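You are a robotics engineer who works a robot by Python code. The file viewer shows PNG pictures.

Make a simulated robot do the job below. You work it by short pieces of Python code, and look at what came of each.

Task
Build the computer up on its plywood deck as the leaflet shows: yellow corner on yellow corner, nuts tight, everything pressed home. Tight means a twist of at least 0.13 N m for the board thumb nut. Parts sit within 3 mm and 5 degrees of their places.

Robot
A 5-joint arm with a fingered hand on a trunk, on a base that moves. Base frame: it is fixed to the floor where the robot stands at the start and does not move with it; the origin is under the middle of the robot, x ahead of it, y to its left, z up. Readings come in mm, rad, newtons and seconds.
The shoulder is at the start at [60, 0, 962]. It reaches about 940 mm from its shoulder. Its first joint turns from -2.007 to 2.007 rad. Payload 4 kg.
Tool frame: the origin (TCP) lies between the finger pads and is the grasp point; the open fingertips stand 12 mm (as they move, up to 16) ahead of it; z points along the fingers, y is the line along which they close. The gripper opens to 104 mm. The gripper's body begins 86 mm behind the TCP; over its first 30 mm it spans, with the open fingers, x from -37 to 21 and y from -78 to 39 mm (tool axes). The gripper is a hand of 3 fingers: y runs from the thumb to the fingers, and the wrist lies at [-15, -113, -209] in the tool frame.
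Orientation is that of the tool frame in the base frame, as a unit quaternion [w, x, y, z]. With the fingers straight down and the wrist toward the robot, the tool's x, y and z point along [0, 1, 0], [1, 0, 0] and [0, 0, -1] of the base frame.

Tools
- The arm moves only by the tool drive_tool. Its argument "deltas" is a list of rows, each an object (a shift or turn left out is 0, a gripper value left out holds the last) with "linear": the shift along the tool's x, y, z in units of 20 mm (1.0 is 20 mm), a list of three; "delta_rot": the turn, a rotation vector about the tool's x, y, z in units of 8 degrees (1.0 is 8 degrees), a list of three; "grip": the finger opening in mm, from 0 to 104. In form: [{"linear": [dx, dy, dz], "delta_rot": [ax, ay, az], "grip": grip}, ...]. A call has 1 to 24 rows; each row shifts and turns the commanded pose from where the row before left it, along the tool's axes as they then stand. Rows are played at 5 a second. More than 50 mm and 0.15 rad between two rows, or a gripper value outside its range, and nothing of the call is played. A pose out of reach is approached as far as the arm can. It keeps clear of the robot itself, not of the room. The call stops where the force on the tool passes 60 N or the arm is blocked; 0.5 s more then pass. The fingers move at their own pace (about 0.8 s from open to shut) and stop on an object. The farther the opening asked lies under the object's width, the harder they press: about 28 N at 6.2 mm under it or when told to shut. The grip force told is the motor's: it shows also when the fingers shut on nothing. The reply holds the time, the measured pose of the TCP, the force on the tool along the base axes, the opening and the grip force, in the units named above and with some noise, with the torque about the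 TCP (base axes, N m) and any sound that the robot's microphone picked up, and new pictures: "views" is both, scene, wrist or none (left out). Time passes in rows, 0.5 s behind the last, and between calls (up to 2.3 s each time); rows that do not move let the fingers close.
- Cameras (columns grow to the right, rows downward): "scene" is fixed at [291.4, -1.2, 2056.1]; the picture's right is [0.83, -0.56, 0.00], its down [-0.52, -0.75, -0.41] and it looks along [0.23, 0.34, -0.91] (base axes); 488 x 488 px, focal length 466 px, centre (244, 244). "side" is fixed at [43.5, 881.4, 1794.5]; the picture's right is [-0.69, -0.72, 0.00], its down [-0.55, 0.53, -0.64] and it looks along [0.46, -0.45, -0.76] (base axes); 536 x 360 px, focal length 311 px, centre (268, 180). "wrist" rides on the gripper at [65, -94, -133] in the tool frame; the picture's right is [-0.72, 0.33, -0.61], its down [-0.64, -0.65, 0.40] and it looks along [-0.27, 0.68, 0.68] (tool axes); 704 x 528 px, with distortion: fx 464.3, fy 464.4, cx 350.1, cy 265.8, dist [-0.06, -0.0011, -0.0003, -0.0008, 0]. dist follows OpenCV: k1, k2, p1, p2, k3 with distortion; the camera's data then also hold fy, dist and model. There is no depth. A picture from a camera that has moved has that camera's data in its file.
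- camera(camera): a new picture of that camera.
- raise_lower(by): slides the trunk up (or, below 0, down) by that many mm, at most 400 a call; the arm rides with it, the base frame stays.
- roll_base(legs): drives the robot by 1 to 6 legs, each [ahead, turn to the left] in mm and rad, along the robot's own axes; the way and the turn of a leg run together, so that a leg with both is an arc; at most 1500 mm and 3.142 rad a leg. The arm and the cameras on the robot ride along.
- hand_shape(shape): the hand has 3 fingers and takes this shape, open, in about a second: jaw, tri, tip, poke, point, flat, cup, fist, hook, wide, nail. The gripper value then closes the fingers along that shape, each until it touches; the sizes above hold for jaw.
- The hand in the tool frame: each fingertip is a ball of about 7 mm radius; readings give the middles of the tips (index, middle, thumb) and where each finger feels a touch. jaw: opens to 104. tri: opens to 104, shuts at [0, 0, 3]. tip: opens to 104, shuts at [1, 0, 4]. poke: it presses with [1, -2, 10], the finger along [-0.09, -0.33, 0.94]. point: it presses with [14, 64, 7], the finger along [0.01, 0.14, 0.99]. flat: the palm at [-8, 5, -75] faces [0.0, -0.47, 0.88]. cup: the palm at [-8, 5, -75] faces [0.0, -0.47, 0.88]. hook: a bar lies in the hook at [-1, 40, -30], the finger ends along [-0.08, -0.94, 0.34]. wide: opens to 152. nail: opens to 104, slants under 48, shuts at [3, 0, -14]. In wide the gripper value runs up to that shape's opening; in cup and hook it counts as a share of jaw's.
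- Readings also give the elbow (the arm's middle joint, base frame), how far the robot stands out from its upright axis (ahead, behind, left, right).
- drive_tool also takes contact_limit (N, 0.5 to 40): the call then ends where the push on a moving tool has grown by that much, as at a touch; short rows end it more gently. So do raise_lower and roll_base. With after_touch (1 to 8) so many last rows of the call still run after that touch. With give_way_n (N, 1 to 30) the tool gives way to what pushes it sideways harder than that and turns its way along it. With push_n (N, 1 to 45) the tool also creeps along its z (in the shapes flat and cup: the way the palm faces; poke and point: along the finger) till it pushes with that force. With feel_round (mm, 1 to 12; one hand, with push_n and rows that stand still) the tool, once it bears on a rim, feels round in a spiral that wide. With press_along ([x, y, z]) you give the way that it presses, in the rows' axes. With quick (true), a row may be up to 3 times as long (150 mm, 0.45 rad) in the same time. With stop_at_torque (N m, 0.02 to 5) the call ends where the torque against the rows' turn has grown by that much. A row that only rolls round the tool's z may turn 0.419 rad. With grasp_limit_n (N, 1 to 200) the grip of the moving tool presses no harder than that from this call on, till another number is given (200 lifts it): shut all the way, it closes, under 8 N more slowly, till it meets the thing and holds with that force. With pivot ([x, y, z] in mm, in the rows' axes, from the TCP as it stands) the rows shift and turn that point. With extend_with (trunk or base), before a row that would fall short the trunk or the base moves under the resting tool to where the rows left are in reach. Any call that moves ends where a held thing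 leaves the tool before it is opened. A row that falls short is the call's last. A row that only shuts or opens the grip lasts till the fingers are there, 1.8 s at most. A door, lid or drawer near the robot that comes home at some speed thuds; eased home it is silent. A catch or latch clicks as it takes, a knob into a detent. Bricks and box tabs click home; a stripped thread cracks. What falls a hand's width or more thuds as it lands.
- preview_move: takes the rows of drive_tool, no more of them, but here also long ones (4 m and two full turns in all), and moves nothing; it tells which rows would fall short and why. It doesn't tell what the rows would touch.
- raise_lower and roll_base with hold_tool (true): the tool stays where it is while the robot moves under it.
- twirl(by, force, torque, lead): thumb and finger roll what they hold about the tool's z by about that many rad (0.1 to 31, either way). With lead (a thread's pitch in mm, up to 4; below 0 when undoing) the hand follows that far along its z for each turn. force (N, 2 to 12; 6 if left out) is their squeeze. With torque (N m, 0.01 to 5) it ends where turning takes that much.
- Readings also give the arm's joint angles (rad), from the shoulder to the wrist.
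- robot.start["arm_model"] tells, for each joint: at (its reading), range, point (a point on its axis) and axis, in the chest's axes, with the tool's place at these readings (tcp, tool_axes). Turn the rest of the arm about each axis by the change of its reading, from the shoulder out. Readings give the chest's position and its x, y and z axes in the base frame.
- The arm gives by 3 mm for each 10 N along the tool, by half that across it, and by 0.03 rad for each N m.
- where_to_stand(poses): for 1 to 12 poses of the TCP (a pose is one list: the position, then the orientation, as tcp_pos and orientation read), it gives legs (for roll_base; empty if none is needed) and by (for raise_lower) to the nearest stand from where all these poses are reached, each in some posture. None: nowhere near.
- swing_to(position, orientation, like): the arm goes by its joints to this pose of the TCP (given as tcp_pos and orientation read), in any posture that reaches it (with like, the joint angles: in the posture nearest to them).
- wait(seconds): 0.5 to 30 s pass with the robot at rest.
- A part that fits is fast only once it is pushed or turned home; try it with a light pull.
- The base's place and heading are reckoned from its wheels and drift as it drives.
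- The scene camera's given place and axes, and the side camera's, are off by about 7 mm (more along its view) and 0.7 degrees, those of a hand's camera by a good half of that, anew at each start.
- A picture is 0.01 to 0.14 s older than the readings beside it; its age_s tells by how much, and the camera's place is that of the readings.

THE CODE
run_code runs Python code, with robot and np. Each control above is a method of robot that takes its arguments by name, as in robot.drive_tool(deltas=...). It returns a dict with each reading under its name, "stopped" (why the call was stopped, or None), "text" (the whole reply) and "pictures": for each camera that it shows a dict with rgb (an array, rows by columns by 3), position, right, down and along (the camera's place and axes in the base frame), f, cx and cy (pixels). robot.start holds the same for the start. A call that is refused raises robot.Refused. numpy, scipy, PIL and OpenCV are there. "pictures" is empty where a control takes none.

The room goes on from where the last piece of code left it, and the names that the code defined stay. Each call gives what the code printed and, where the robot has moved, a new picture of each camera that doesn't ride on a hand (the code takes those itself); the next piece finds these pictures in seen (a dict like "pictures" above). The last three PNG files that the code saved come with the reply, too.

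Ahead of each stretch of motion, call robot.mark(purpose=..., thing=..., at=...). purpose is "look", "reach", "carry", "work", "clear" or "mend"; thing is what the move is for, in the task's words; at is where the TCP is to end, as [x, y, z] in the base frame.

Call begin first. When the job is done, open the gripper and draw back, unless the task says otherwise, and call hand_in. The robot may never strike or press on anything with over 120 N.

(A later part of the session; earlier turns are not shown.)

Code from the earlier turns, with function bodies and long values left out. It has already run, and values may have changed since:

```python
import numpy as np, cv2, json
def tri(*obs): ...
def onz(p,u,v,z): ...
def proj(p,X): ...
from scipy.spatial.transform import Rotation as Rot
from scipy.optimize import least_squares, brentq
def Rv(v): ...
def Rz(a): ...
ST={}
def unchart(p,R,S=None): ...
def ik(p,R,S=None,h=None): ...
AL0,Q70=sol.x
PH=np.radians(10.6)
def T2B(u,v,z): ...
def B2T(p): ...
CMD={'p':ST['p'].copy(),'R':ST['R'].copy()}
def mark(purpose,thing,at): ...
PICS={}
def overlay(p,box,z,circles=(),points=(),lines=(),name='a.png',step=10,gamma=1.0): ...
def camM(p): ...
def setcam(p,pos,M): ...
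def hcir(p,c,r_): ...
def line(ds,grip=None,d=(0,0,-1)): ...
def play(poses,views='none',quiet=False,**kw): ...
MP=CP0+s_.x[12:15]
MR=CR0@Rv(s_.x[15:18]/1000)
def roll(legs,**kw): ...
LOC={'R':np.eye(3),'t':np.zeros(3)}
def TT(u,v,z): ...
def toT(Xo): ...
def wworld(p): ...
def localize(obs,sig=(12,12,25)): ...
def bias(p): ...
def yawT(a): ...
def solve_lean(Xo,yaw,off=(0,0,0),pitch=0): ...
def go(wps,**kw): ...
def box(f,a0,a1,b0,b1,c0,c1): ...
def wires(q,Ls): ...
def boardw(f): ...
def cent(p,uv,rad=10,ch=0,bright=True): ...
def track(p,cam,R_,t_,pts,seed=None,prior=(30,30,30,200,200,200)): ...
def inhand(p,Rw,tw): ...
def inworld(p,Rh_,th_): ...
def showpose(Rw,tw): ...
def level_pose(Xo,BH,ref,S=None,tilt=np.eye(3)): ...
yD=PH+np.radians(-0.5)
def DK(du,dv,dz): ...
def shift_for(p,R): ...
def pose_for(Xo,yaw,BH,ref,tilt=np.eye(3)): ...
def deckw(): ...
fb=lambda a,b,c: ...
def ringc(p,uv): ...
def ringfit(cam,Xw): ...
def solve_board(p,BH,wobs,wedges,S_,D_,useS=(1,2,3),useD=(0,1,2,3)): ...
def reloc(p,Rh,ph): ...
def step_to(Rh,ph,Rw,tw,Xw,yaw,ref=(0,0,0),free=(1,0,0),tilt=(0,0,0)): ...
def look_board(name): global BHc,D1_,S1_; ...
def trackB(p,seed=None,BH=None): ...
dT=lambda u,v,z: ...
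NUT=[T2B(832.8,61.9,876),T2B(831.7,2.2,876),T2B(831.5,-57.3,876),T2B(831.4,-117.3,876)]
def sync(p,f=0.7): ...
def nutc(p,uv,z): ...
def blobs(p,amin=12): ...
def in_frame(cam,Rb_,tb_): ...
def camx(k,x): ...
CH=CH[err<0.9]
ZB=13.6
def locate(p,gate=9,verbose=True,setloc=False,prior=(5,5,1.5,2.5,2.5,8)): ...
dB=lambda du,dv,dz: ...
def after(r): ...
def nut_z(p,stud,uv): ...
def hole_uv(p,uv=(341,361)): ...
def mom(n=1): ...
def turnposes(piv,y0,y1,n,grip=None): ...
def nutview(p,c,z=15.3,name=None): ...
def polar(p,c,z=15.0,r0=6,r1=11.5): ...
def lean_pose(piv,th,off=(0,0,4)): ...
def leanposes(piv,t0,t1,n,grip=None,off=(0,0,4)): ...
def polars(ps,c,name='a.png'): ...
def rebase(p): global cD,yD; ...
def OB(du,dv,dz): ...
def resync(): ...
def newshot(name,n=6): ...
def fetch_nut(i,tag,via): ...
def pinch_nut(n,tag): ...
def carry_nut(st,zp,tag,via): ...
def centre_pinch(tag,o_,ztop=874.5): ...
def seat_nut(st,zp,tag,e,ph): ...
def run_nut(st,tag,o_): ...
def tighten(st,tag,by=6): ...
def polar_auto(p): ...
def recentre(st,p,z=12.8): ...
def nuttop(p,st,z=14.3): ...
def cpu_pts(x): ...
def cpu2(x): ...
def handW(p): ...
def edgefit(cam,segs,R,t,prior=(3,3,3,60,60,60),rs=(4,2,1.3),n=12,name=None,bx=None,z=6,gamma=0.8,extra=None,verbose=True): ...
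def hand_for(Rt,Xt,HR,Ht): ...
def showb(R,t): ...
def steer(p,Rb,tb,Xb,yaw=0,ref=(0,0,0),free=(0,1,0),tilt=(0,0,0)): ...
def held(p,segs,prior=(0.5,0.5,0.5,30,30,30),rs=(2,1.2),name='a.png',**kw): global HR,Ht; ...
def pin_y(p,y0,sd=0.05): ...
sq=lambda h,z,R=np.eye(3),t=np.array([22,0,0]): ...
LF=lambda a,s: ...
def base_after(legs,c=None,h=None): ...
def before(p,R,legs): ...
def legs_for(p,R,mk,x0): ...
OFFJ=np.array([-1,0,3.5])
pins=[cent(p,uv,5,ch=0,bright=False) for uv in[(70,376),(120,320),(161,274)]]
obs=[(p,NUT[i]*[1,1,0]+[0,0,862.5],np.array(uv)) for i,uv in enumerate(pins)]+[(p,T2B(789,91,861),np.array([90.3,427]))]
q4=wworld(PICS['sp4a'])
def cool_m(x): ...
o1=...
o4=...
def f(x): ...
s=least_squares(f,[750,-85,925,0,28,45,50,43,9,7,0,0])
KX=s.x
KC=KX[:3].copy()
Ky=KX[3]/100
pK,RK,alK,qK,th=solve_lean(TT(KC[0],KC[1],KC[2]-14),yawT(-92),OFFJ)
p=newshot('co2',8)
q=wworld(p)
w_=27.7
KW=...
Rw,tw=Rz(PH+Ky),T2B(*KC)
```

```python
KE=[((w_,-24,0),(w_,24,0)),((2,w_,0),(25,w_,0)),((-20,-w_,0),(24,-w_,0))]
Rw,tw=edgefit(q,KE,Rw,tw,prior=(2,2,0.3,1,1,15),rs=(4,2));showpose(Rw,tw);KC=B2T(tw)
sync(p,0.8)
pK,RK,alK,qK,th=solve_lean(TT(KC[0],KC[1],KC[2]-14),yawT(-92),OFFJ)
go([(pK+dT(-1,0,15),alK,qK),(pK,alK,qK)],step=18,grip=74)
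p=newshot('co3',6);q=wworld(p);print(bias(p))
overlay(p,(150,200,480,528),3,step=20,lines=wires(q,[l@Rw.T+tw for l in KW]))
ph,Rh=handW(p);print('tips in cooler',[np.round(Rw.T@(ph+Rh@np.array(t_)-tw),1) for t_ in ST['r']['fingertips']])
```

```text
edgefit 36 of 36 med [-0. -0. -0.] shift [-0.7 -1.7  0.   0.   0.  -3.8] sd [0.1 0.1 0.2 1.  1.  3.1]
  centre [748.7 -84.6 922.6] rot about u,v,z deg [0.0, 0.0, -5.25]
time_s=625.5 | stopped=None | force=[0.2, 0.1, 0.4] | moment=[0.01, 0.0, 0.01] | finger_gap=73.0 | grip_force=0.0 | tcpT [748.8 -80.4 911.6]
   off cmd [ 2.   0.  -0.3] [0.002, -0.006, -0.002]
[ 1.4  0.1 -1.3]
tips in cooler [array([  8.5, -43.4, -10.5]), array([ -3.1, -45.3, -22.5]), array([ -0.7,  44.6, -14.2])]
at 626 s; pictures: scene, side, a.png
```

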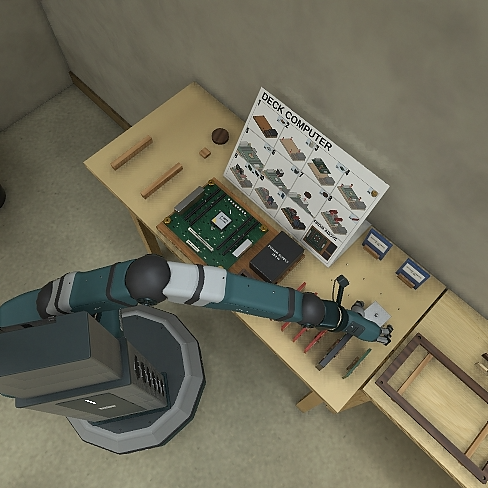

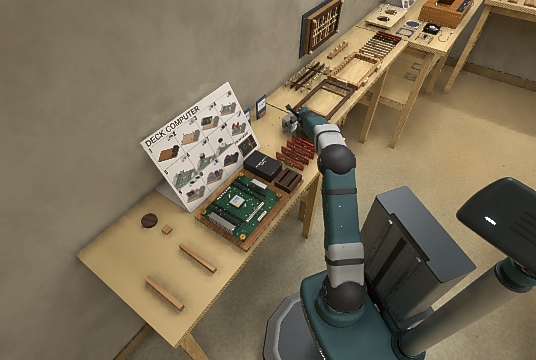

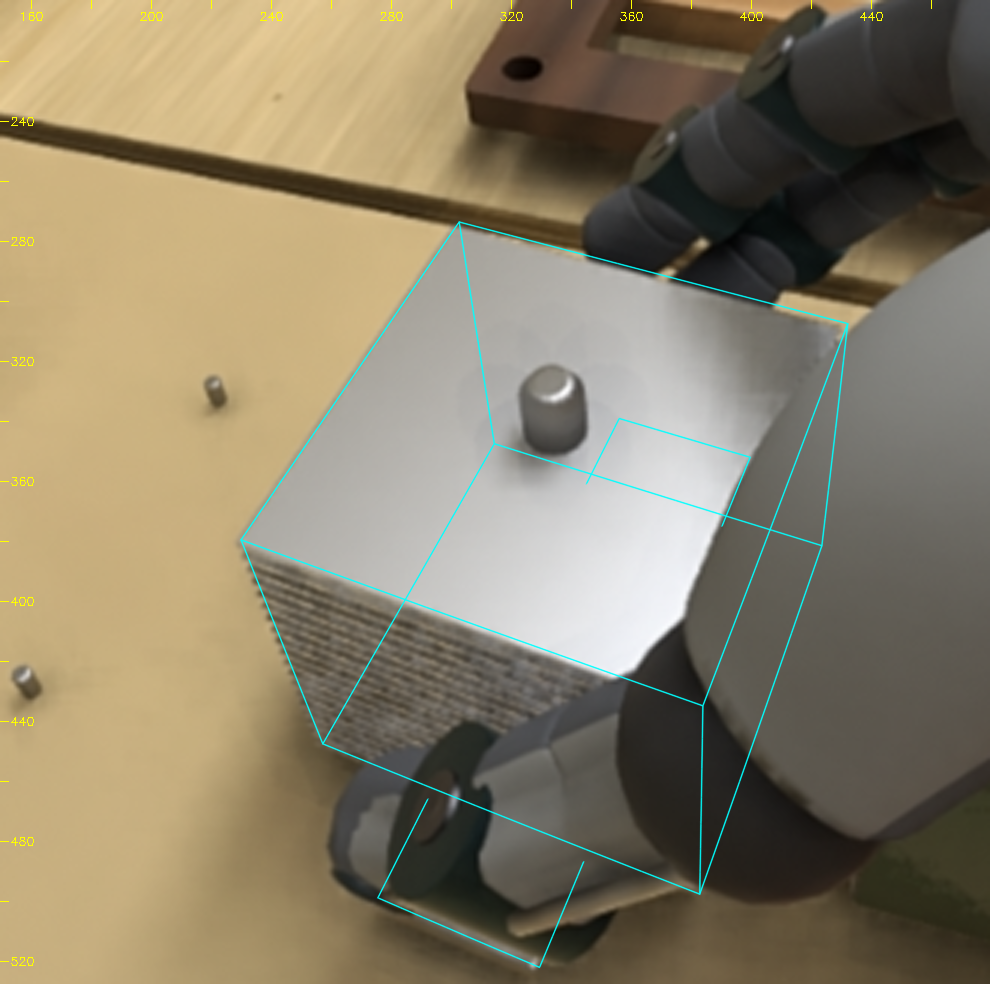

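```python
r=play([(CMD['p'].copy(),CMD['R'],0)]*3,grasp_limit_n=16);print(r['fingertips'])
p=newshot('co4',4)
assert r['grip_force']>10
mark('carry','cooler',OB(22,0,55))
r=play(line([3,5,8,12,12],d=(0,0,1)));print(r['fingertips'])
p=newshot('co5',8);q=wworld(p);ph,Rh=handW(p);ph4,Rh4=handW(PICS['co4'])
HR,Ht=Rh4.T@Rw,Rh4.T@(tw-ph4)
KE=[((w_,-24,0),(w_,24,0)),((-12,w_,0),(25,w_,0)),((-24,-w_,0),(24,-w_,0)),((w_,w_,-4),(w_,w_,-46)),((-w_,-25,0),(-w_,-12,0))]
R2,t2=edgefit(q,KE,Rh@HR,ph+Rh@Ht,prior=(1.5,1.5,1.5,40,40,40),rs=(5,2,1.2),name='a.png',z=4);showpose(R2,t2);print(Ht,Rh.T@(t2-ph))
overlay(p,(150,200,480,528),3,step=20,lines=wires(q,[l@R2.T+t2 for l in KW]),name='b.png')
```

```text
time_s=627.3 | stopped=None | force=[-0.1, 0.6, -0.6] | moment=[0.01, -0.04, 0.02] | finger_gap=49.9 | grip_force=16.4 | tcpT [748.9 -80.4 911.7]
   > mean force: [0.03, -0.08, 0.09]
   > touch: [[5.7, 28.6, 3.6], [-11.6, 27.6, 3.7], [-0.4, -26.7, 3.2]]
   off cmd [ 2.1  0.  -0.2] [0.002, -0.006, -0.002]
[[5.6, 33.2, 4.1], [-10.9, 33.2, 3.9], [0.2, -32.1, 2.4]]
time_s=628.8 | stopped=None | force=[-0.3, -0.1, -2.3] | moment=[0.0, -0.02, 0.0] | finger_gap=49.9 | grip_force=16.1 | tcpT [747.9 -80.2 952.8]
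   > touch: [[6.5, 29.1, 4.0], [-11.4, 27.5, 3.9], [-0.3, -26.7, 3.3]]
   off cmd [1.1 0.  0.9] [0.002, -0.006, -0.002]
[[5.6, 33.2, 4.1], [-10.9, 33.2, 3.9], [0.2, -32.1, 2.4]]
  edgefit 49 of 60 med [-0.1  0.1  0.   0.1 -1.3] shift [  0.7   0.2  -1.9 -18.5 -16.1  18.9] sd [0.2 0.1 0.2 2.3 4.9 3.1]
  centre [749.1 -84.  961.6] rot about u,v,z deg [-1.17, -0.75, -4.16]
[ 8.3 -0.1 -8. ] [ 7.6 -0.2 -6.1]
at 629 s; pictures: scene, side, a.png, b.png
```

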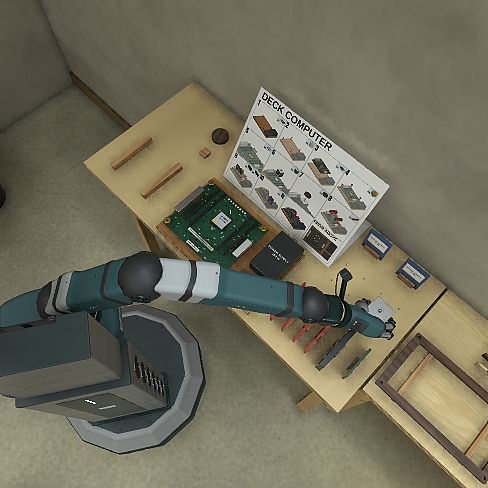

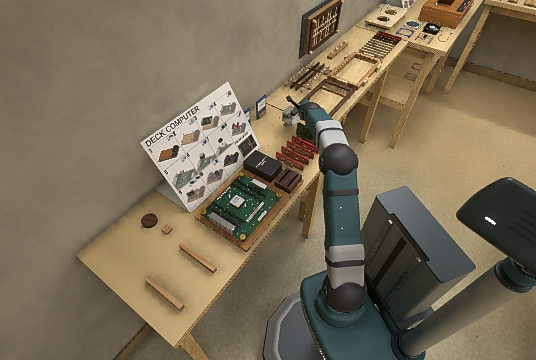

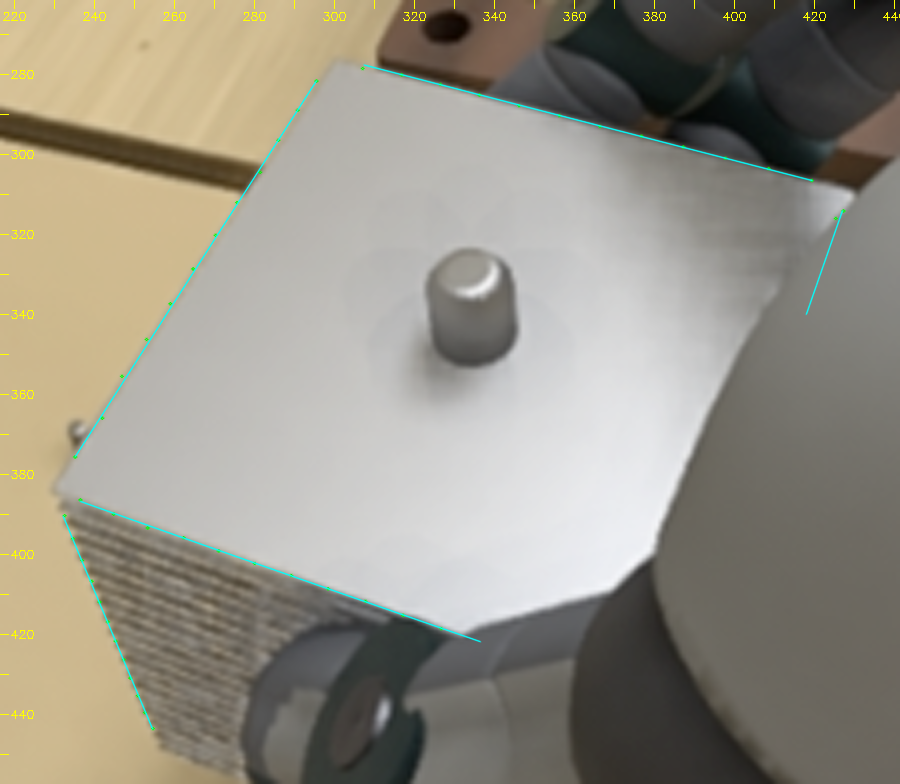

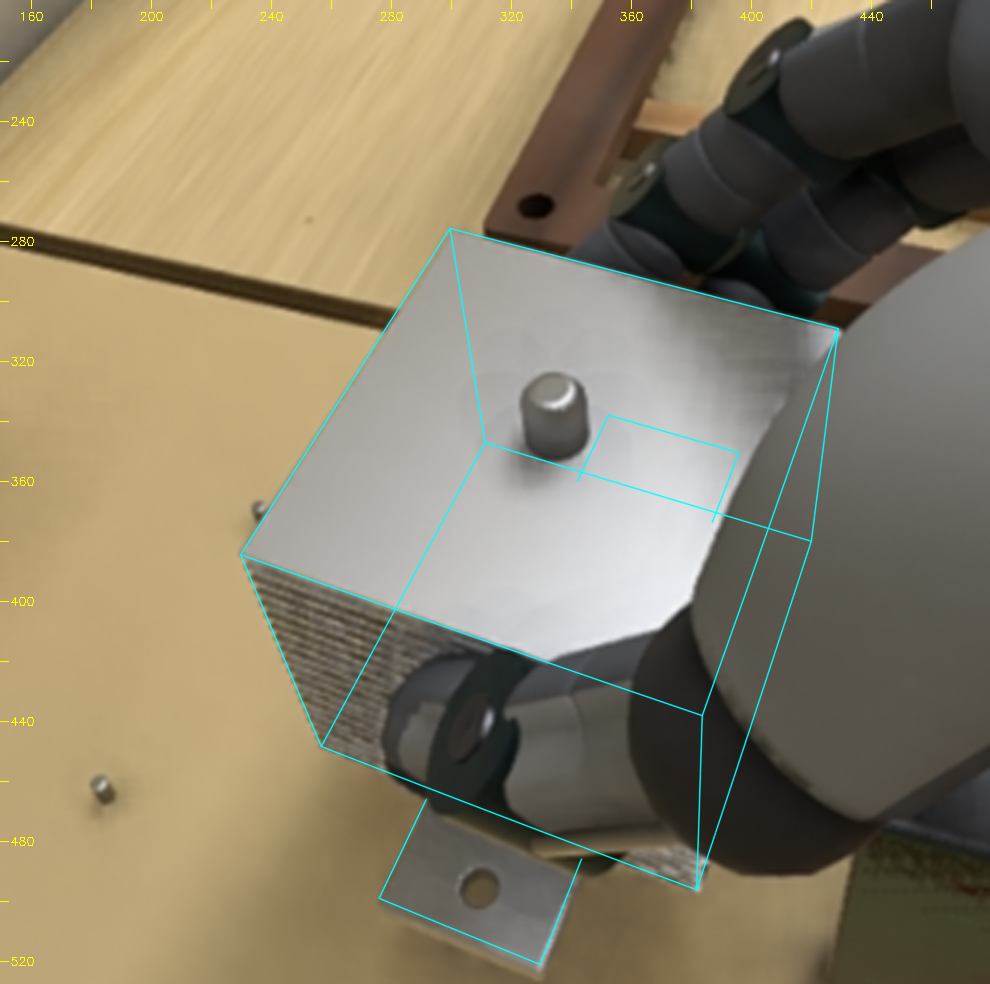

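```python
def circ(c,r_,n=8):
    a=np.linspace(0,2*np.pi,n+1);P=np.array(c,float)+r_*np.c_[np.cos(a),np.sin(a),0*a];return [(P[i]+0.2*(P[i+1]-P[i]),P[i+1]-0.2*(P[i+1]-P[i])) for i in range(n)]
print('hole in model',R2.T@(onz(in_frame(q,R2,t2),309.5,495.5,-54)@R2.T))
KE=[((w_,-24,0),(w_,24,0)),((-6,w_,0),(25,w_,0)),((-24,-w_,0),(24,-w_,0)),((w_,w_,-4),(w_,w_,-46)),((11.6,31,-54),(11.6,41,-54)),((-11.6,34,-54),(-11.6,41,-54))]
HR,Ht=Rh.T@R2,Rh.T@(t2-ph)
RT_=Rz(np.pi/2)
pS,RS=hand_for(LOC['R']@Rz(yD)@RT_,OB(22,0,6+62),HR,Ht)
dh=yawT(90)-ST['h'];legs=legs_for(pS,RS,lambda x:[(-90,dh),(x,0)],-600);c,h,S=base_after(legs);alS,qS,_,psi=unchart(pS,RS,S);print(np.degrees(psi-yawT(0)),alS,qS,unchart(CMD['p'],CMD['R'])[:2],toT(pS))
overlay(p,(270,455,350,528),10,step=5,gamma=0.7)
```

```text
hole in model [ -0.4  36.3 -54. ]
legs [[-90.0, 0.589], [-587.583, 0.0]] base [ 159.6 -235.6  961.2] 90.0 joints [0.8 0.7 1.3 0.2 1.  0. ]
45.07786481284977 2.218924329896538 1.0047414334632212 (np.float64(2.1984399097929423), np.float64(0.9924826313879705)) [670.  389.8 953.5]
at 629 s; pictures: a.png
```

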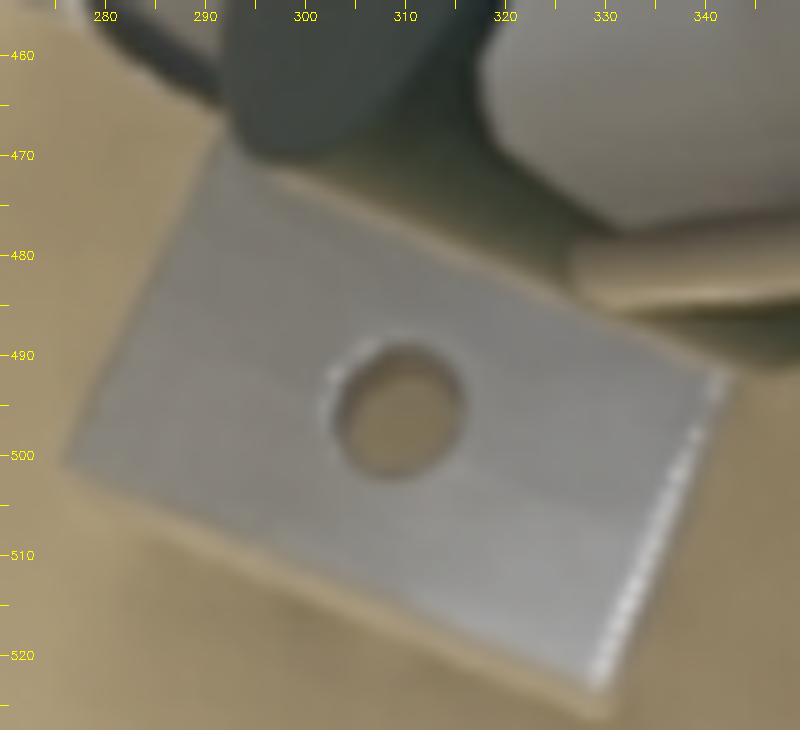

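```python
al,q7,_,psi=unchart(CMD['p'],CMD['R']);t0=toT(CMD['p']);S0=toT(ST['S'])
pol=lambda a,r_,z:TT(S0[0]+r_*np.cos(np.radians(a)),S0[1]+r_*np.sin(np.radians(a)),z)
go([(TT(t0[0]-6,t0[1]+8,992),al,q7),(pol(-36,620,1018),al,q7),(pol(-18,520,1018),alS,qS)],step=42)
r=roll(legs)
pS,RS=hand_for(LOC['R']@Rz(yD)@RT_,OB(22,0,6+62+45),HR,Ht);al1,q1,off,psi=unchart(pS,RS);print(off,np.degrees(psi-yawT(0)))
go([(TT(675,150,1015),al1,q1),(pS,al1,q1)],step=42)
p=newshot('co6',8);locate(p,gate=22)
overlay(p,(0,0,704,528),2,step=50,lines=wires(p['bcam'],box(lambda a,b,c:np.array([a,b,c],float),2.3,41.7,-19.7,19.7,2,6)+[np.array([[-14,0,0],[-14,0,21.]])]))
```

```text
time_s=631.9 | stopped=None | force=[-0.7, -0.1, -2.1] | moment=[-0.06, -0.02, -0.03] | finger_gap=50.1 | grip_force=16.3 | tcpT [ 714.7  330.6 1017.2]
   > touch: [[5.8, 28.4, 4.3], [-11.1, 27.3, 4.2], [-0.4, -27.0, 3.3]]
   off cmd [ 0.1 -0.1 -0.8] [-0.001, 0.002, 0.002]
time_s=637.0 | stopped=None | force=[0.2, 0.2, -2.2] | moment=[-0.01, 0.04, 0.0] | finger_gap=50.1 | grip_force=16.0 | tcpT [ 660.7  -43.4 1017.9]
   > touch: [[5.9, 28.6, 3.8], [-10.4, 28.9, 3.7], [0.4, -26.5, 2.6]]
   base [ 158.8 -238.3   89.1] shoulder [ 159.8 -178.3  961.2] odo [203.6, -209.7, 1.739] stands [286.0, 286.0, 326.0, 545.0] off cmd [-2.2  1.6 -0.1] [-0.001, 0.003, 0.003]
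-0.009826550046441552 45.78410443710672
time_s=640.1 | stopped=None | force=[0.3, 0.3, -2.6] | moment=[0.04, -0.01, 0.01] | finger_gap=49.9 | grip_force=15.9 | tcpT [667.4 396.5 997.8]
   > touch: [[5.9, 29.3, 3.5], [-11.2, 28.5, 4.2], [0.3, -27.2, 2.3]]
   off cmd [-4.5  1.1 -0.7] [0.001, 0.002, 0.001]
  located with 4 chips, rms 0.19 shift [-4.4 11.9  0.5 -0.5 -0.3 14. ] hand [ 12.3  13.7 102.1]
at 640 s; pictures: scene, side, a.png
```

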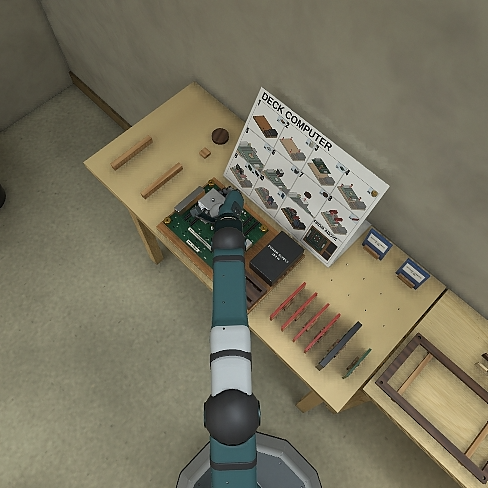

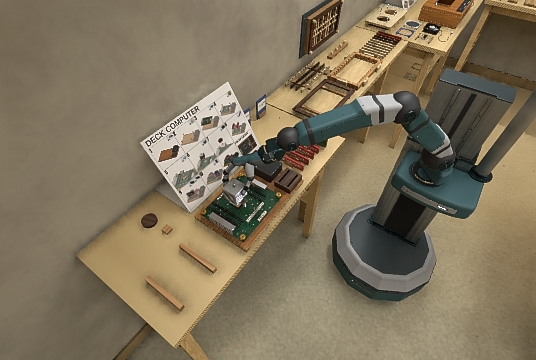

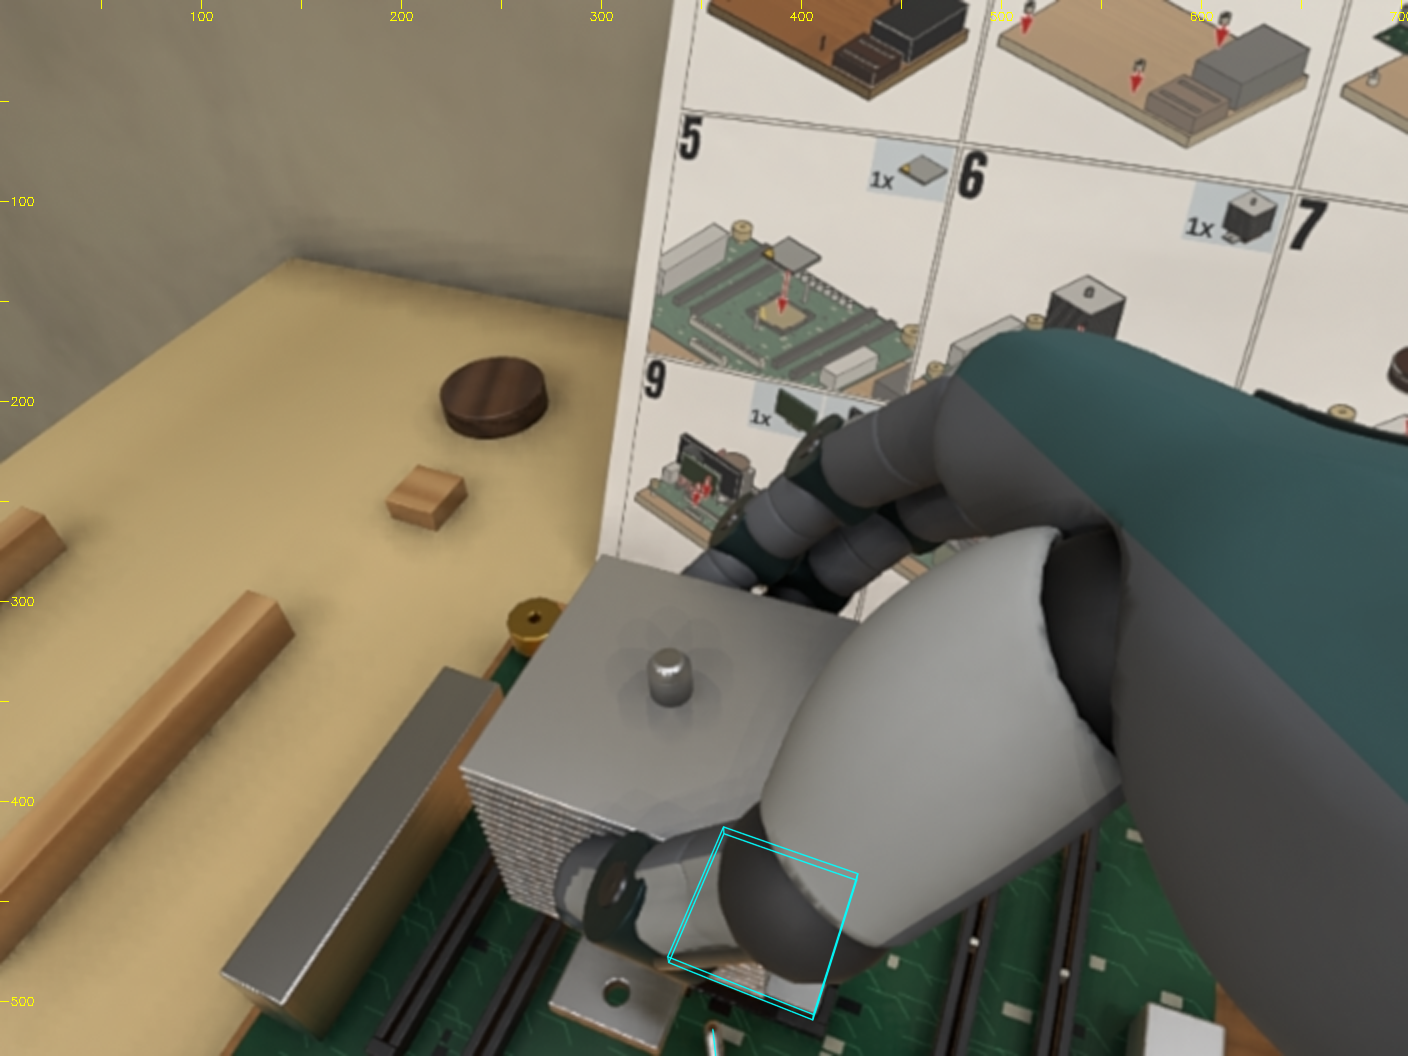

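```python
def locate2(p,extra=(),segs=(),gate=6,prior=(5,5,1.5,2.5,2.5,12),setloc=True,thr=5):
    "as locate, started from p['bcam'], with more points (X,uv,sigma) and edges"
    c0=p['bcam'];hw=in_frame(wworld(p),Rz(yD),DK(0,0,ZB));B_=blobs(p,thr)[:,:2]
    cx=lambda x:setcam(c0,c0['position']+x[:3],Rv(x[3:]/1000)@camM(c0))
    d=CH-c0['position'];vis=(d@c0['along'])>0.7*np.linalg.norm(d,axis=1);Pw=CH[vis];x=np.zeros(6)
    x0=np.r_[hw['position']-c0['position'],1000*Rot.from_matrix(camM(hw)@camM(c0).T).as_rotvec()];x0[[0,1,5]]=0
    for g in(gate,2.5,1.2):
        uv=proj(cx(x),Pw);dd=np.linalg.norm(uv[:,None]-B_[None],axis=2);j=dd.argmin(1);ok=dd.min(1)<g
        f=lambda x:np.r_[((proj(cx(x),Pw[ok])-B_[j[ok]])/0.25).ravel(),np.hstack([(proj(cx(x),X)-u_)/sg for X,u_,sg in extra]+[[]]),(x-x0)/np.array(prior)]
        s=least_squares(f,x,loss='cauchy');x=s.x
    c=cx(x);Rh=camM(c)@MR.T;ph=c['position']-Rh@MP;p['bcam']=c;p['bR']=Rh;p['bp']=ph
    print('  relocated with',int(ok.sum()),'chips; extra res',[np.round(proj(c,X)-u_,1).tolist() for X,u_,sg in extra],'shift',x,'hand',ph)
    if setloc: reloc(p,Rz(yD)@Rh,DK(0,0,ZB)+Rz(yD)@ph)
    return ph,Rh
c=p['bcam'];uvn=cent(p,(267,309),5,ch=1,bright=False);print(uvn,proj(c,[85,104,14.0]))
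# the I/O block's top corners, from an earlier well located picture
c5=PICS['cpu5']['bcam'];print([np.round(tri((c5,*a),(c,*b))[0],1) for a,b in[((277,69),(141,501)),((292.5,46.5),(110.5,486))]])
locate2(p,[((85,104,14.0),np.array(uvn),0.7)])
HR0,Ht0=HR.copy(),Ht.copy()
Rb,tb=held(p,KE,prior=(0.6,0.6,0.6,15,15,15),rs=(3,1.5),z=3);print(Ht0)
overlay(p,(0,250,704,528),2,step=50,name='b.png',points=[proj(p['bcam'],x_) for x_ in CH if 0<proj(p['bcam'],x_)[0]<704 and 250<proj(p['bcam'],x_)[1]<528],gamma=0.7)
```

```text
(266.88077557755776, 308.9966171617162) [267.4 310. ]
[array([-49.1,  94.3,  28. ]), array([-49.3, 112.7,  28.2])]
  relocated with 4 chips; extra res [[0.3, 0.5]] shift [ 0.2  0.3 -0.4 -1.4  0.   0.2] hand [ 12.4  13.8 101.7]
  edgefit 64 of 72 med [-0.   0.  -0.  -0.  -0.1  1.5] shift [-0.5 -0.3  0.5 -0.3 12.2 -5.3] sd [0.1 0.1 0.2 2.9 1.7 2.8]
  centre [ 11.9  15.1 111.8] rot about du,dv,z deg [0.94, 0.65, 90.86]
  in hand [ 7.8 -0.7 -6.6]
[ 7.6 -0.2 -6.1]
at 640 s; pictures: a.png, b.png
```

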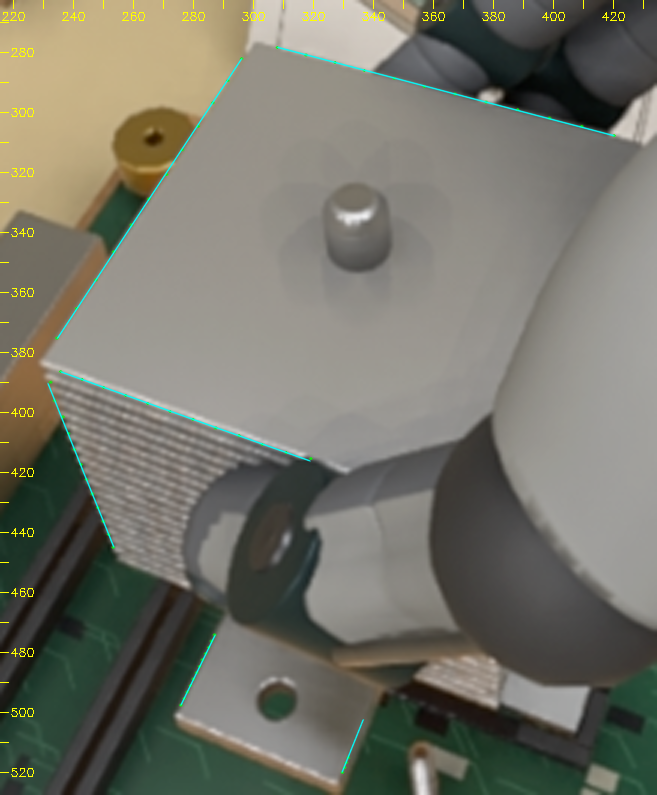

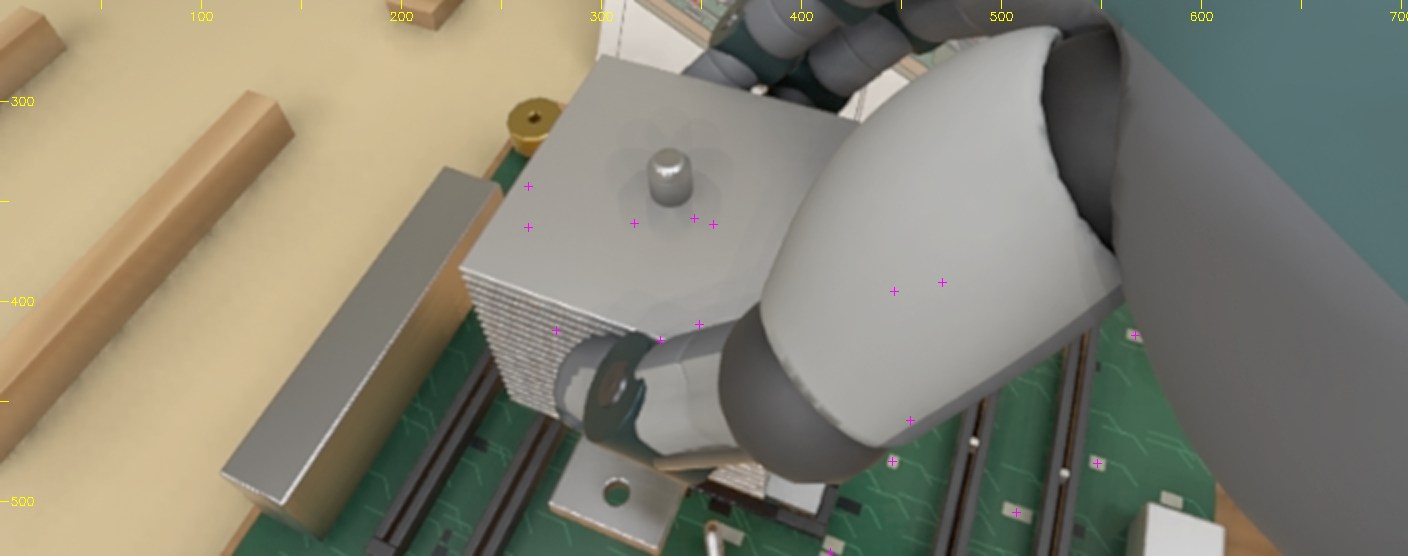

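```python
p1,al1,q1=steer(p,Rb,tb,(22,0,27),yaw=np.pi/2,ref=(0,0,-55),free=(0,1,0))
go([(p1+[0,0,12],al1,q1),(p1,al1,q1)],step=12)
p=newshot('co7',8);locate(p,gate=6);c=p['bcam']
uvn=cent(p,proj(c,[85,104,14.0]),5,ch=1,bright=False);locate2(p,[((85,104,14.0),np.array(uvn),0.7)])
KE=[((w_,-24,0),(w_,24,0)),((-6,w_,0),(25,w_,0)),((-24,-w_,0),(24,-w_,0)),((w_,w_,-4),(w_,w_,-46)),((11.6,31,-54),(11.6,41,-54))]
Rb,tb=held(p,KE,prior=(0.3,0.3,0.3,6,6,6),rs=(2,1.2),name=None);c=p['bcam']
print('holes',Rb@[0,36,-55]+tb,Rb@[0,-36,-55]+tb)
overlay(p,(220,420,420,528),7,step=10,lines=[hcir(c,[-14,0,0],2),hcir(c,[-14,0,10],2),hcir(c,Rb@[0,36,-54]+tb,2.7)],gamma=0.7)
```

```text
tilt deg -0.29 off -0.0048 move [ 10.4 -15.2 -29.8]
time_s=641.5 | stopped=None | force=[1.0, 0.0, -1.9] | moment=[0.0, 0.01, 0.03] | finger_gap=49.9 | grip_force=15.4 | tcpT [677.9 379.4 967.3]
   > touch: [[5.9, 29.3, 3.7], [-11.0, 28.5, 3.8], [0.0, -27.0, 2.7]]
   off cmd [-3.9 -0.6 -1.4] [-0.002, 0.005, 0.003]
  located with 5 chips, rms 0.38 shift [-0.4  0.9  0.6 -0.7  0.3  2.1] hand [22.  -2.  72.6]
  relocated with 5 chips; extra res [[0.9, 0.8]] shift [ 0.1 -0.1 -0.1  0.3  0.   0.1] hand [22.  -2.1 72.5]
  edgefit 59 of 60 med [-0.1  0.1  0.   0.1  0. ] shift [-0.   0.1  0.1 -3.7 -0.8 -3.5] sd [0.1 0.1 0.2 3.3 1.9 3.5]
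  centre [21.4 -0.8 82.7] rot about du,dv,z deg [0.1, 0.04, 89.97]
  in hand [ 7.9 -0.7 -6.6]
holes [-14.7  -0.7  27.8] [57.3 -0.8 27.7]
at 641 s; pictures: scene, side, a.png
```

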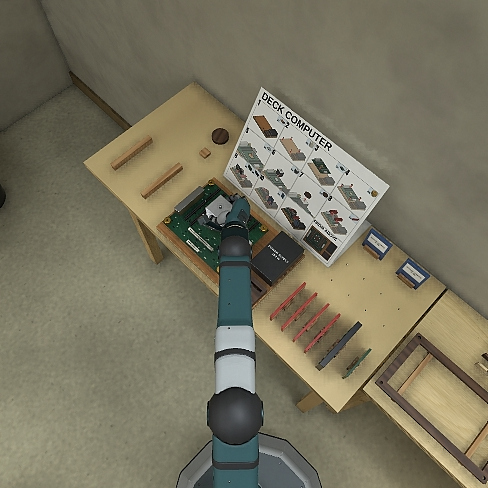

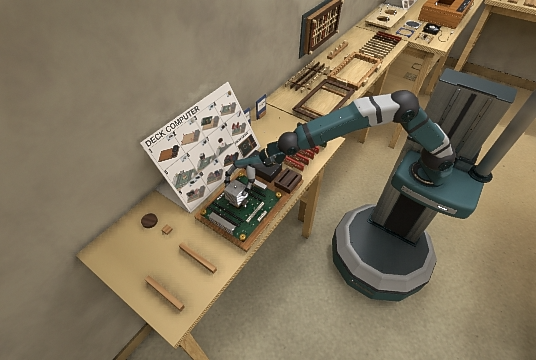

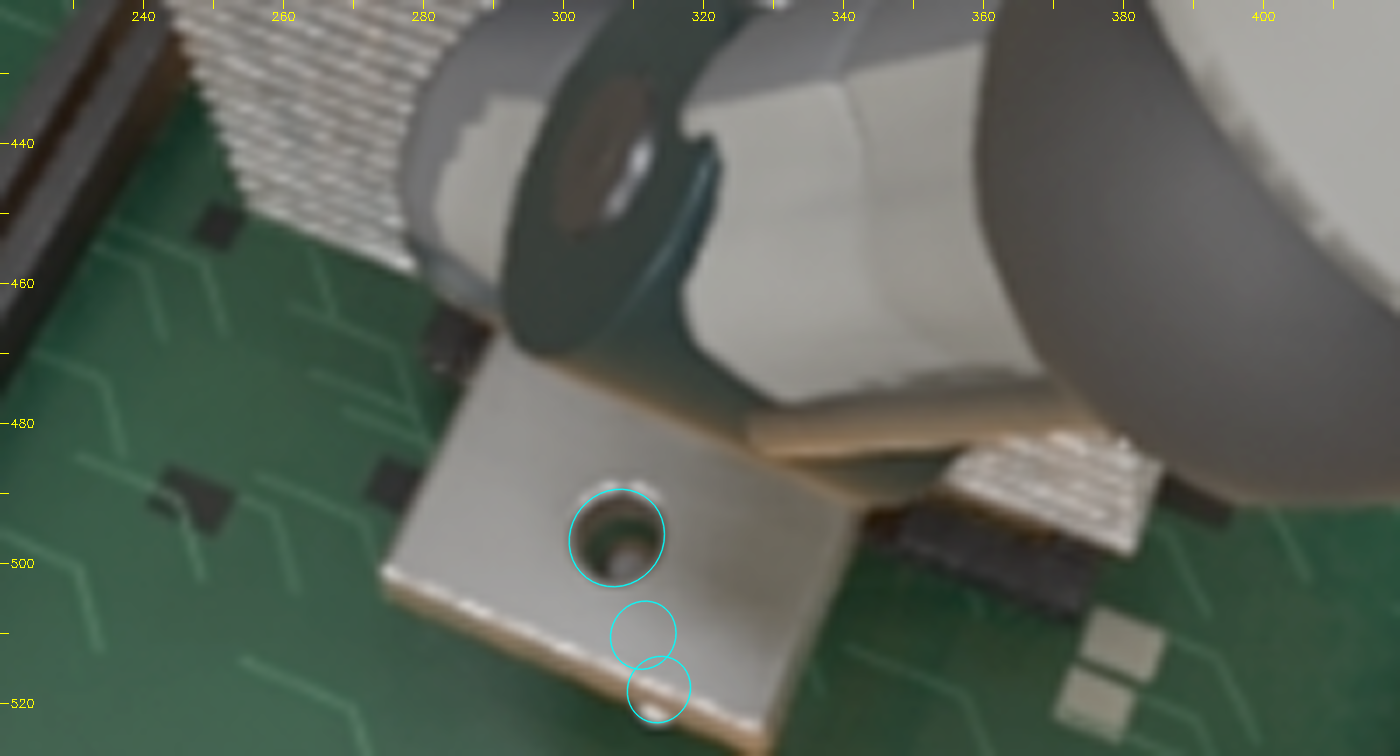

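```python
p1=CMD['p']+dB(0.7,0.7,-1.5);P=[(p1.copy(),CMD['R'],None)]
for s in [1.5,1.2,1,1,1,1.2,1.5,1.5,1.5,1.2,1,1,1,1,1]: p1=p1-[0,0,s];P.append((p1.copy(),CMD['R'],None))
r=play(P,contact_limit=5)
def cool_look(nm):
    global p,Rb,tb,c
    p=newshot(nm,8);locate(p,gate=6);c=p['bcam']
    uvn=cent(p,proj(c,[85,104,14.0]),5,ch=1,bright=False);locate2(p,[((85,104,14.0),np.array(uvn),0.7)])
    Rb,tb=held(p,KE,prior=(0.5,0.5,0.5,10,10,10),rs=(3,1.2),name=None);c=p['bcam']
    print('holes',Rb@[0,36,-55]+tb,Rb@[0,-36,-55]+tb)
    overlay(p,(220,420,420,528),7,step=10,lines=[hcir(c,[-14,0,21],2),hcir(c,Rb@[0,36,-54]+tb,2.7)],gamma=0.7)
cool_look('co8')
```

```text
time_s=644.8 | stopped=stopped in row 14: the force on the tool changed by as much as was asked; the commanded pose now lies on the row's line, as far along as the tool got | force=[-3.6, 0.2, -0.6] | moment=[0.04, -0.16, -0.04] | finger_gap=43.4 | grip_force=15.9 | tcpT [677.9 380.7 954.9]
   > touch: [[5.0, 28.7, 4.2], [-9.1, 28.3, 5.5], [-0.4, -27.7, 3.0]]
   > heard: snap
   > stopped in row 14: the force on the tool changed by as much as was asked; the commanded pose now lies on the row's line, as far along as the tool got
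   off cmd [-4.6 -0.1  0. ] [0.001, -0.003, 0.005]
  located with 6 chips, rms 0.06 shift [-0.2 -0.1  1.8 -0.3  0.7 -0.7] hand [22.6 -1.9 60.8]
  relocated with 6 chips; extra res [[0.9, 0.9]] shift [ 0.   0.   0.  -0.1  0.2  0. ] hand [22.6 -1.9 60.7]
  edgefit 57 of 60 med [-0.1  0.1  0.1  0.1 -0. ] shift [-0.2  0.4 -1.2 -2.3  5.2  9.6] sd [0.1 0.2 0.3 2.8 1.9 3.2]
  centre [21.6 -0.3 69.8] rot about du,dv,z deg [-0.04, -0.09, 90.54]
  in hand [ 7.4 -0.9 -5.5]
holes [-14.3  -0.6  14.7] [57.7  0.1 14.8]
at 645 s; pictures: scene, side, a.png
```

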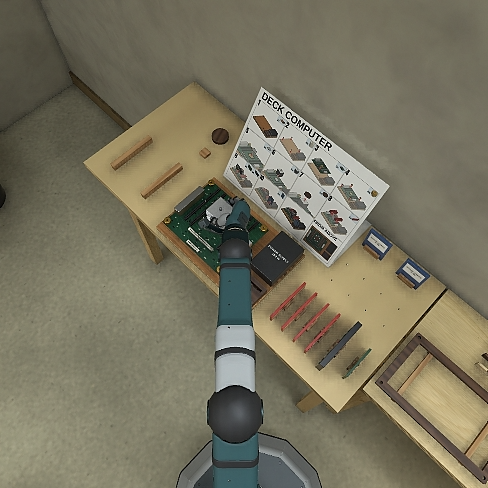

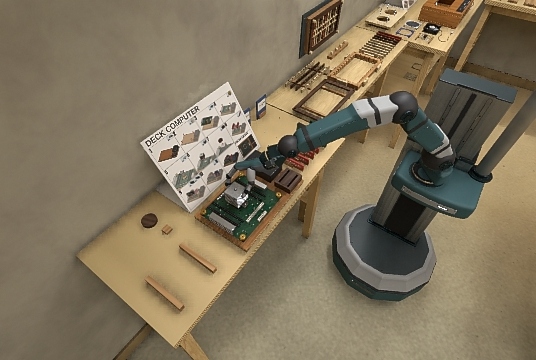

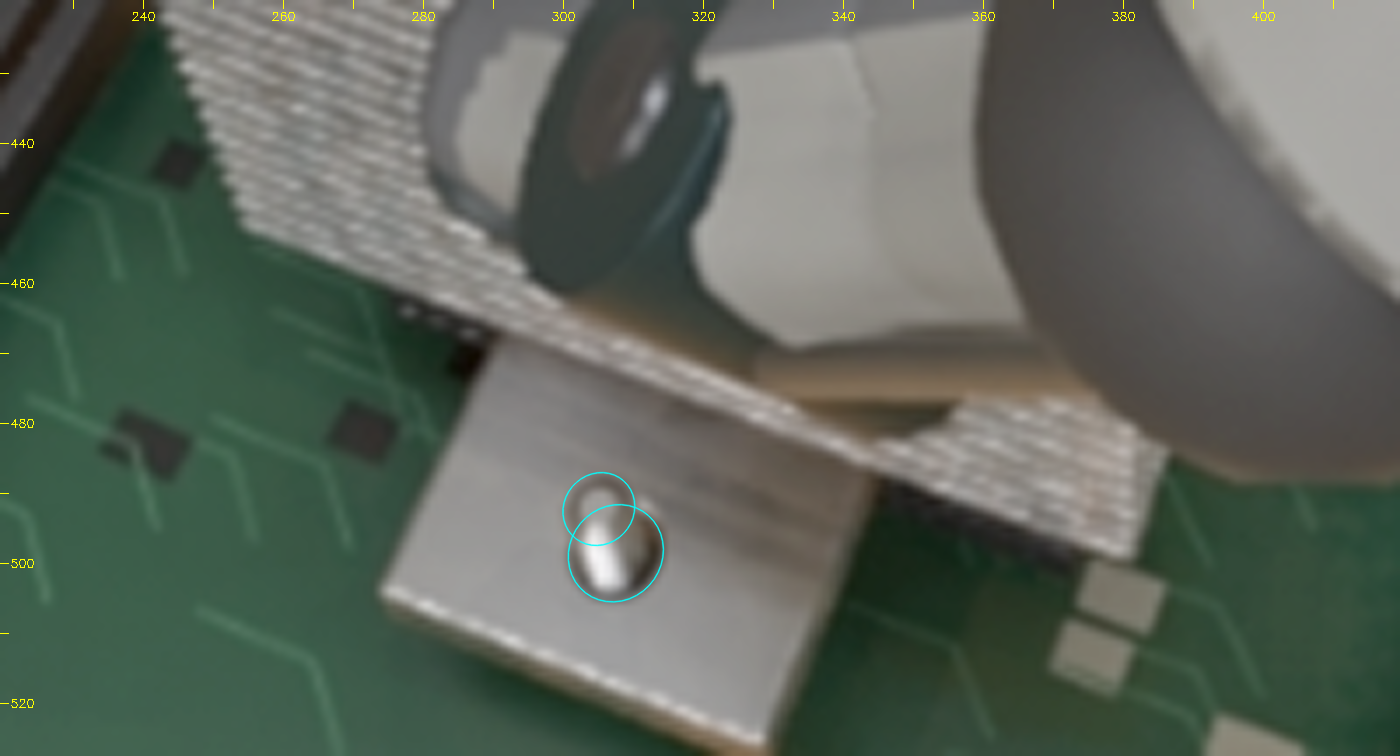

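```python
mark('work','cooler',CMD['p']-[0,0,4])
p1=CMD['p'].copy();P=[]
for d in [(-0.5,0,-2),(-0.3,0,-2),(0,0,-1.5),(0,0,-1.5),(0,0,-1.2)]: p1=p1+dB(*d);P.append((p1.copy(),CMD['R'],None))
r=play(P,contact_limit=14)
cool_look('co9')
```

```text
time_s=646.0 | stopped=None | force=[-0.9, 0.8, 10.5] | moment=[0.11, -0.2, 0.01] | finger_gap=43.5 | grip_force=15.5 | tcpT [678.4 379.8 954.1]
   > touch: [[4.6, 29.0, 3.1], [-7.9, 28.3, 6.7], [0.9, -27.2, 2.6]]
   off cmd [-3.2 -0.7  7.4] [0.01, -0.011, 0.003]
  located with 6 chips, rms 0.06 shift [-0.4 -0.2  1.5 -0.8  1.3  1.1] hand [22.4 -2.4 59.5]
  relocated with 6 chips; extra res [[0.9, 0.8]] shift [ 0.1 -0.  -0.   0.1  0.2  0.1] hand [22.4 -2.4 59.5]
  edgefit 57 of 60 med [-0.  -0.   0.   0.1  0. ] shift [-0.1  0.6  1.1 -7.7 -0.3 -0.3] sd [0.1 0.2 0.2 2.9 2.  3.2]
  centre [21.3 -0.2 69.7] rot about du,dv,z deg [-0.39, -0.36, 90.52]
  in hand [ 8.6 -1.  -5.9]
holes [-14.2  -0.5  14.3] [57.8  0.1 15. ]
at 646 s; pictures: scene, side, a.png
```

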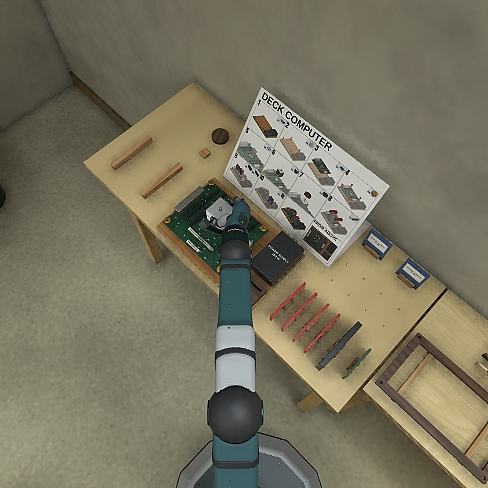

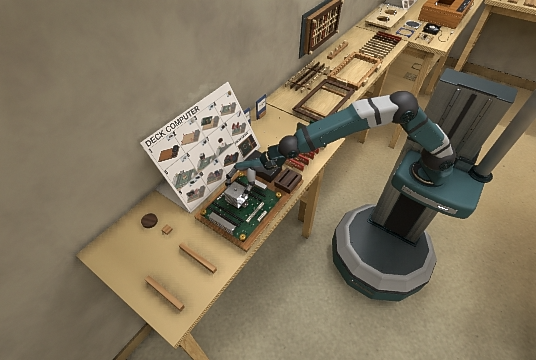

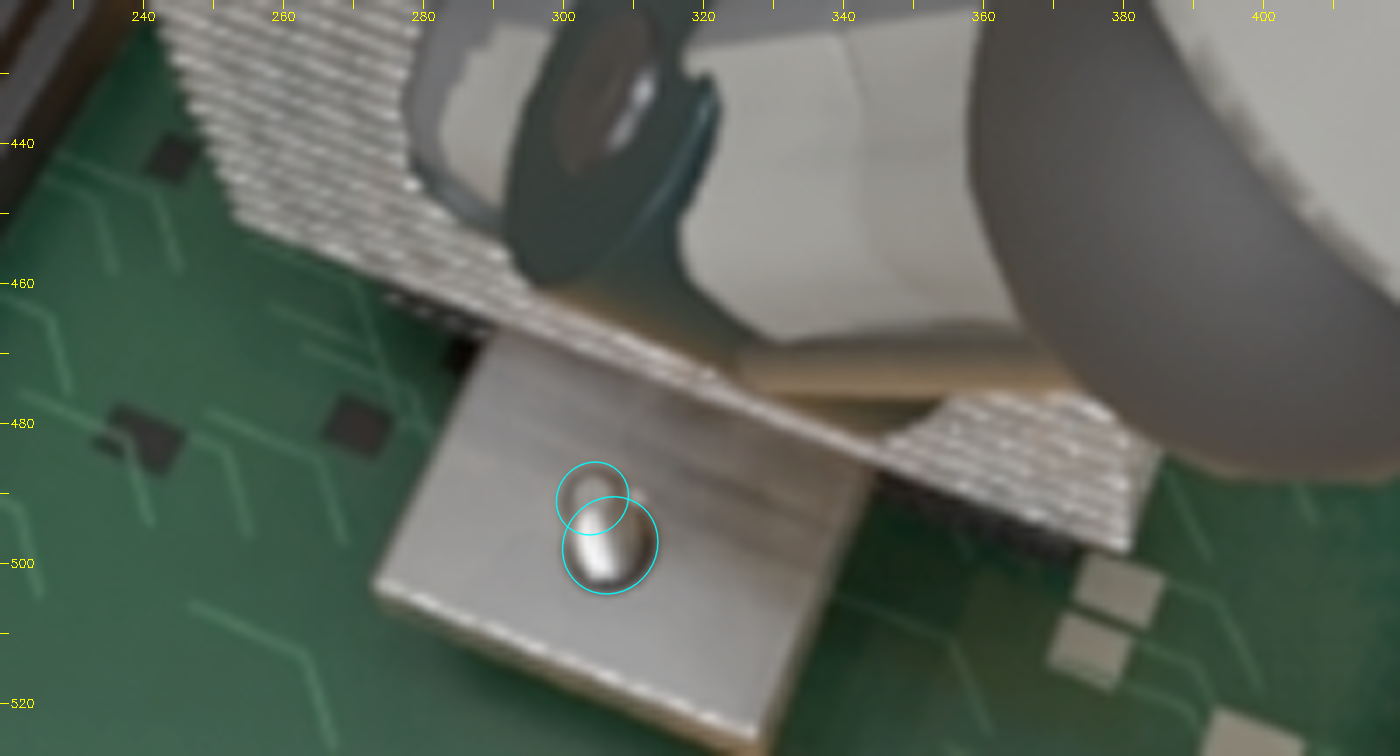

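```python
al,q7,_,_=unchart(CMD['p'],CMD['R'])
mark('clear','cooler',CMD['p']+[0,0,60])
p1=CMD['p']+[0,0,7];play([(p1,CMD['R'],76),(p1,CMD['R'],76)],quiet=True)
go([(p1+dB(0,-10,30),al,q7),(p1+dB(0,-35,62),al+0.05,q7-0.15)],step=30,grip=76)
mark('reach','brown cap',TT(883,617,872))
r=roll([(500,0)])
go([(TT(790,700,985),AL0,0.15),(TT(865,618,935),AL0,0)],step=45,rstep=0.13,grip=76)
p=newshot('cap1',8);q=wworld(p);print(bias(p),ST['r']['fingertips'])
overlay(p,(0,0,704,528),2,step=50,lines=[hcir(q,T2B(883,617,872),27),hcir(q,T2B(883,617,860),27)]+wires(q,box(T2B,795,821,593,619,860,872)))
```

```text
time_s=648.2 | stopped=None | force=[-0.6, -0.2, 0.0] | moment=[0.02, -0.04, -0.01] | finger_gap=78.2 | grip_force=0.1 | tcpT [ 677.5  345.5 1015.5]
   off cmd [-3.9 -0.2 -0.2] [-0.005, 0.004, 0.003]
time_s=651.1 | stopped=None | force=[0.1, -1.1, -0.3] | moment=[0.03, 0.05, -0.02] | finger_gap=78.2 | grip_force=0.0 | tcpT [ 683.5  849.6 1016.5]
   base [165.  266.2  89.1] shoulder [166.  326.2 961.7] odo [113.6, 293.0, 1.743] stands [615.0, 286.0, 326.0, 585.0] off cmd [-3.9  0.2  0.3] [-0.003, 0.005, 0.001]
time_s=653.6 | stopped=None | force=[-0.3, 0.3, -0.2] | moment=[0.03, 0.01, -0.02] | finger_gap=78.2 | grip_force=0.0 | tcpT [874.9 607.2 934.5]
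   off cmd [-2.8  1.8 -0.5] [0.001, 0.006, -0.001]
[-3.8  1.9 -1.5] [[6.2, 45.4, 3.8], [-10.8, 45.9, 4.9], [-0.8, -45.9, 3.4]]
at 654 s; pictures: scene, side, a.png
```

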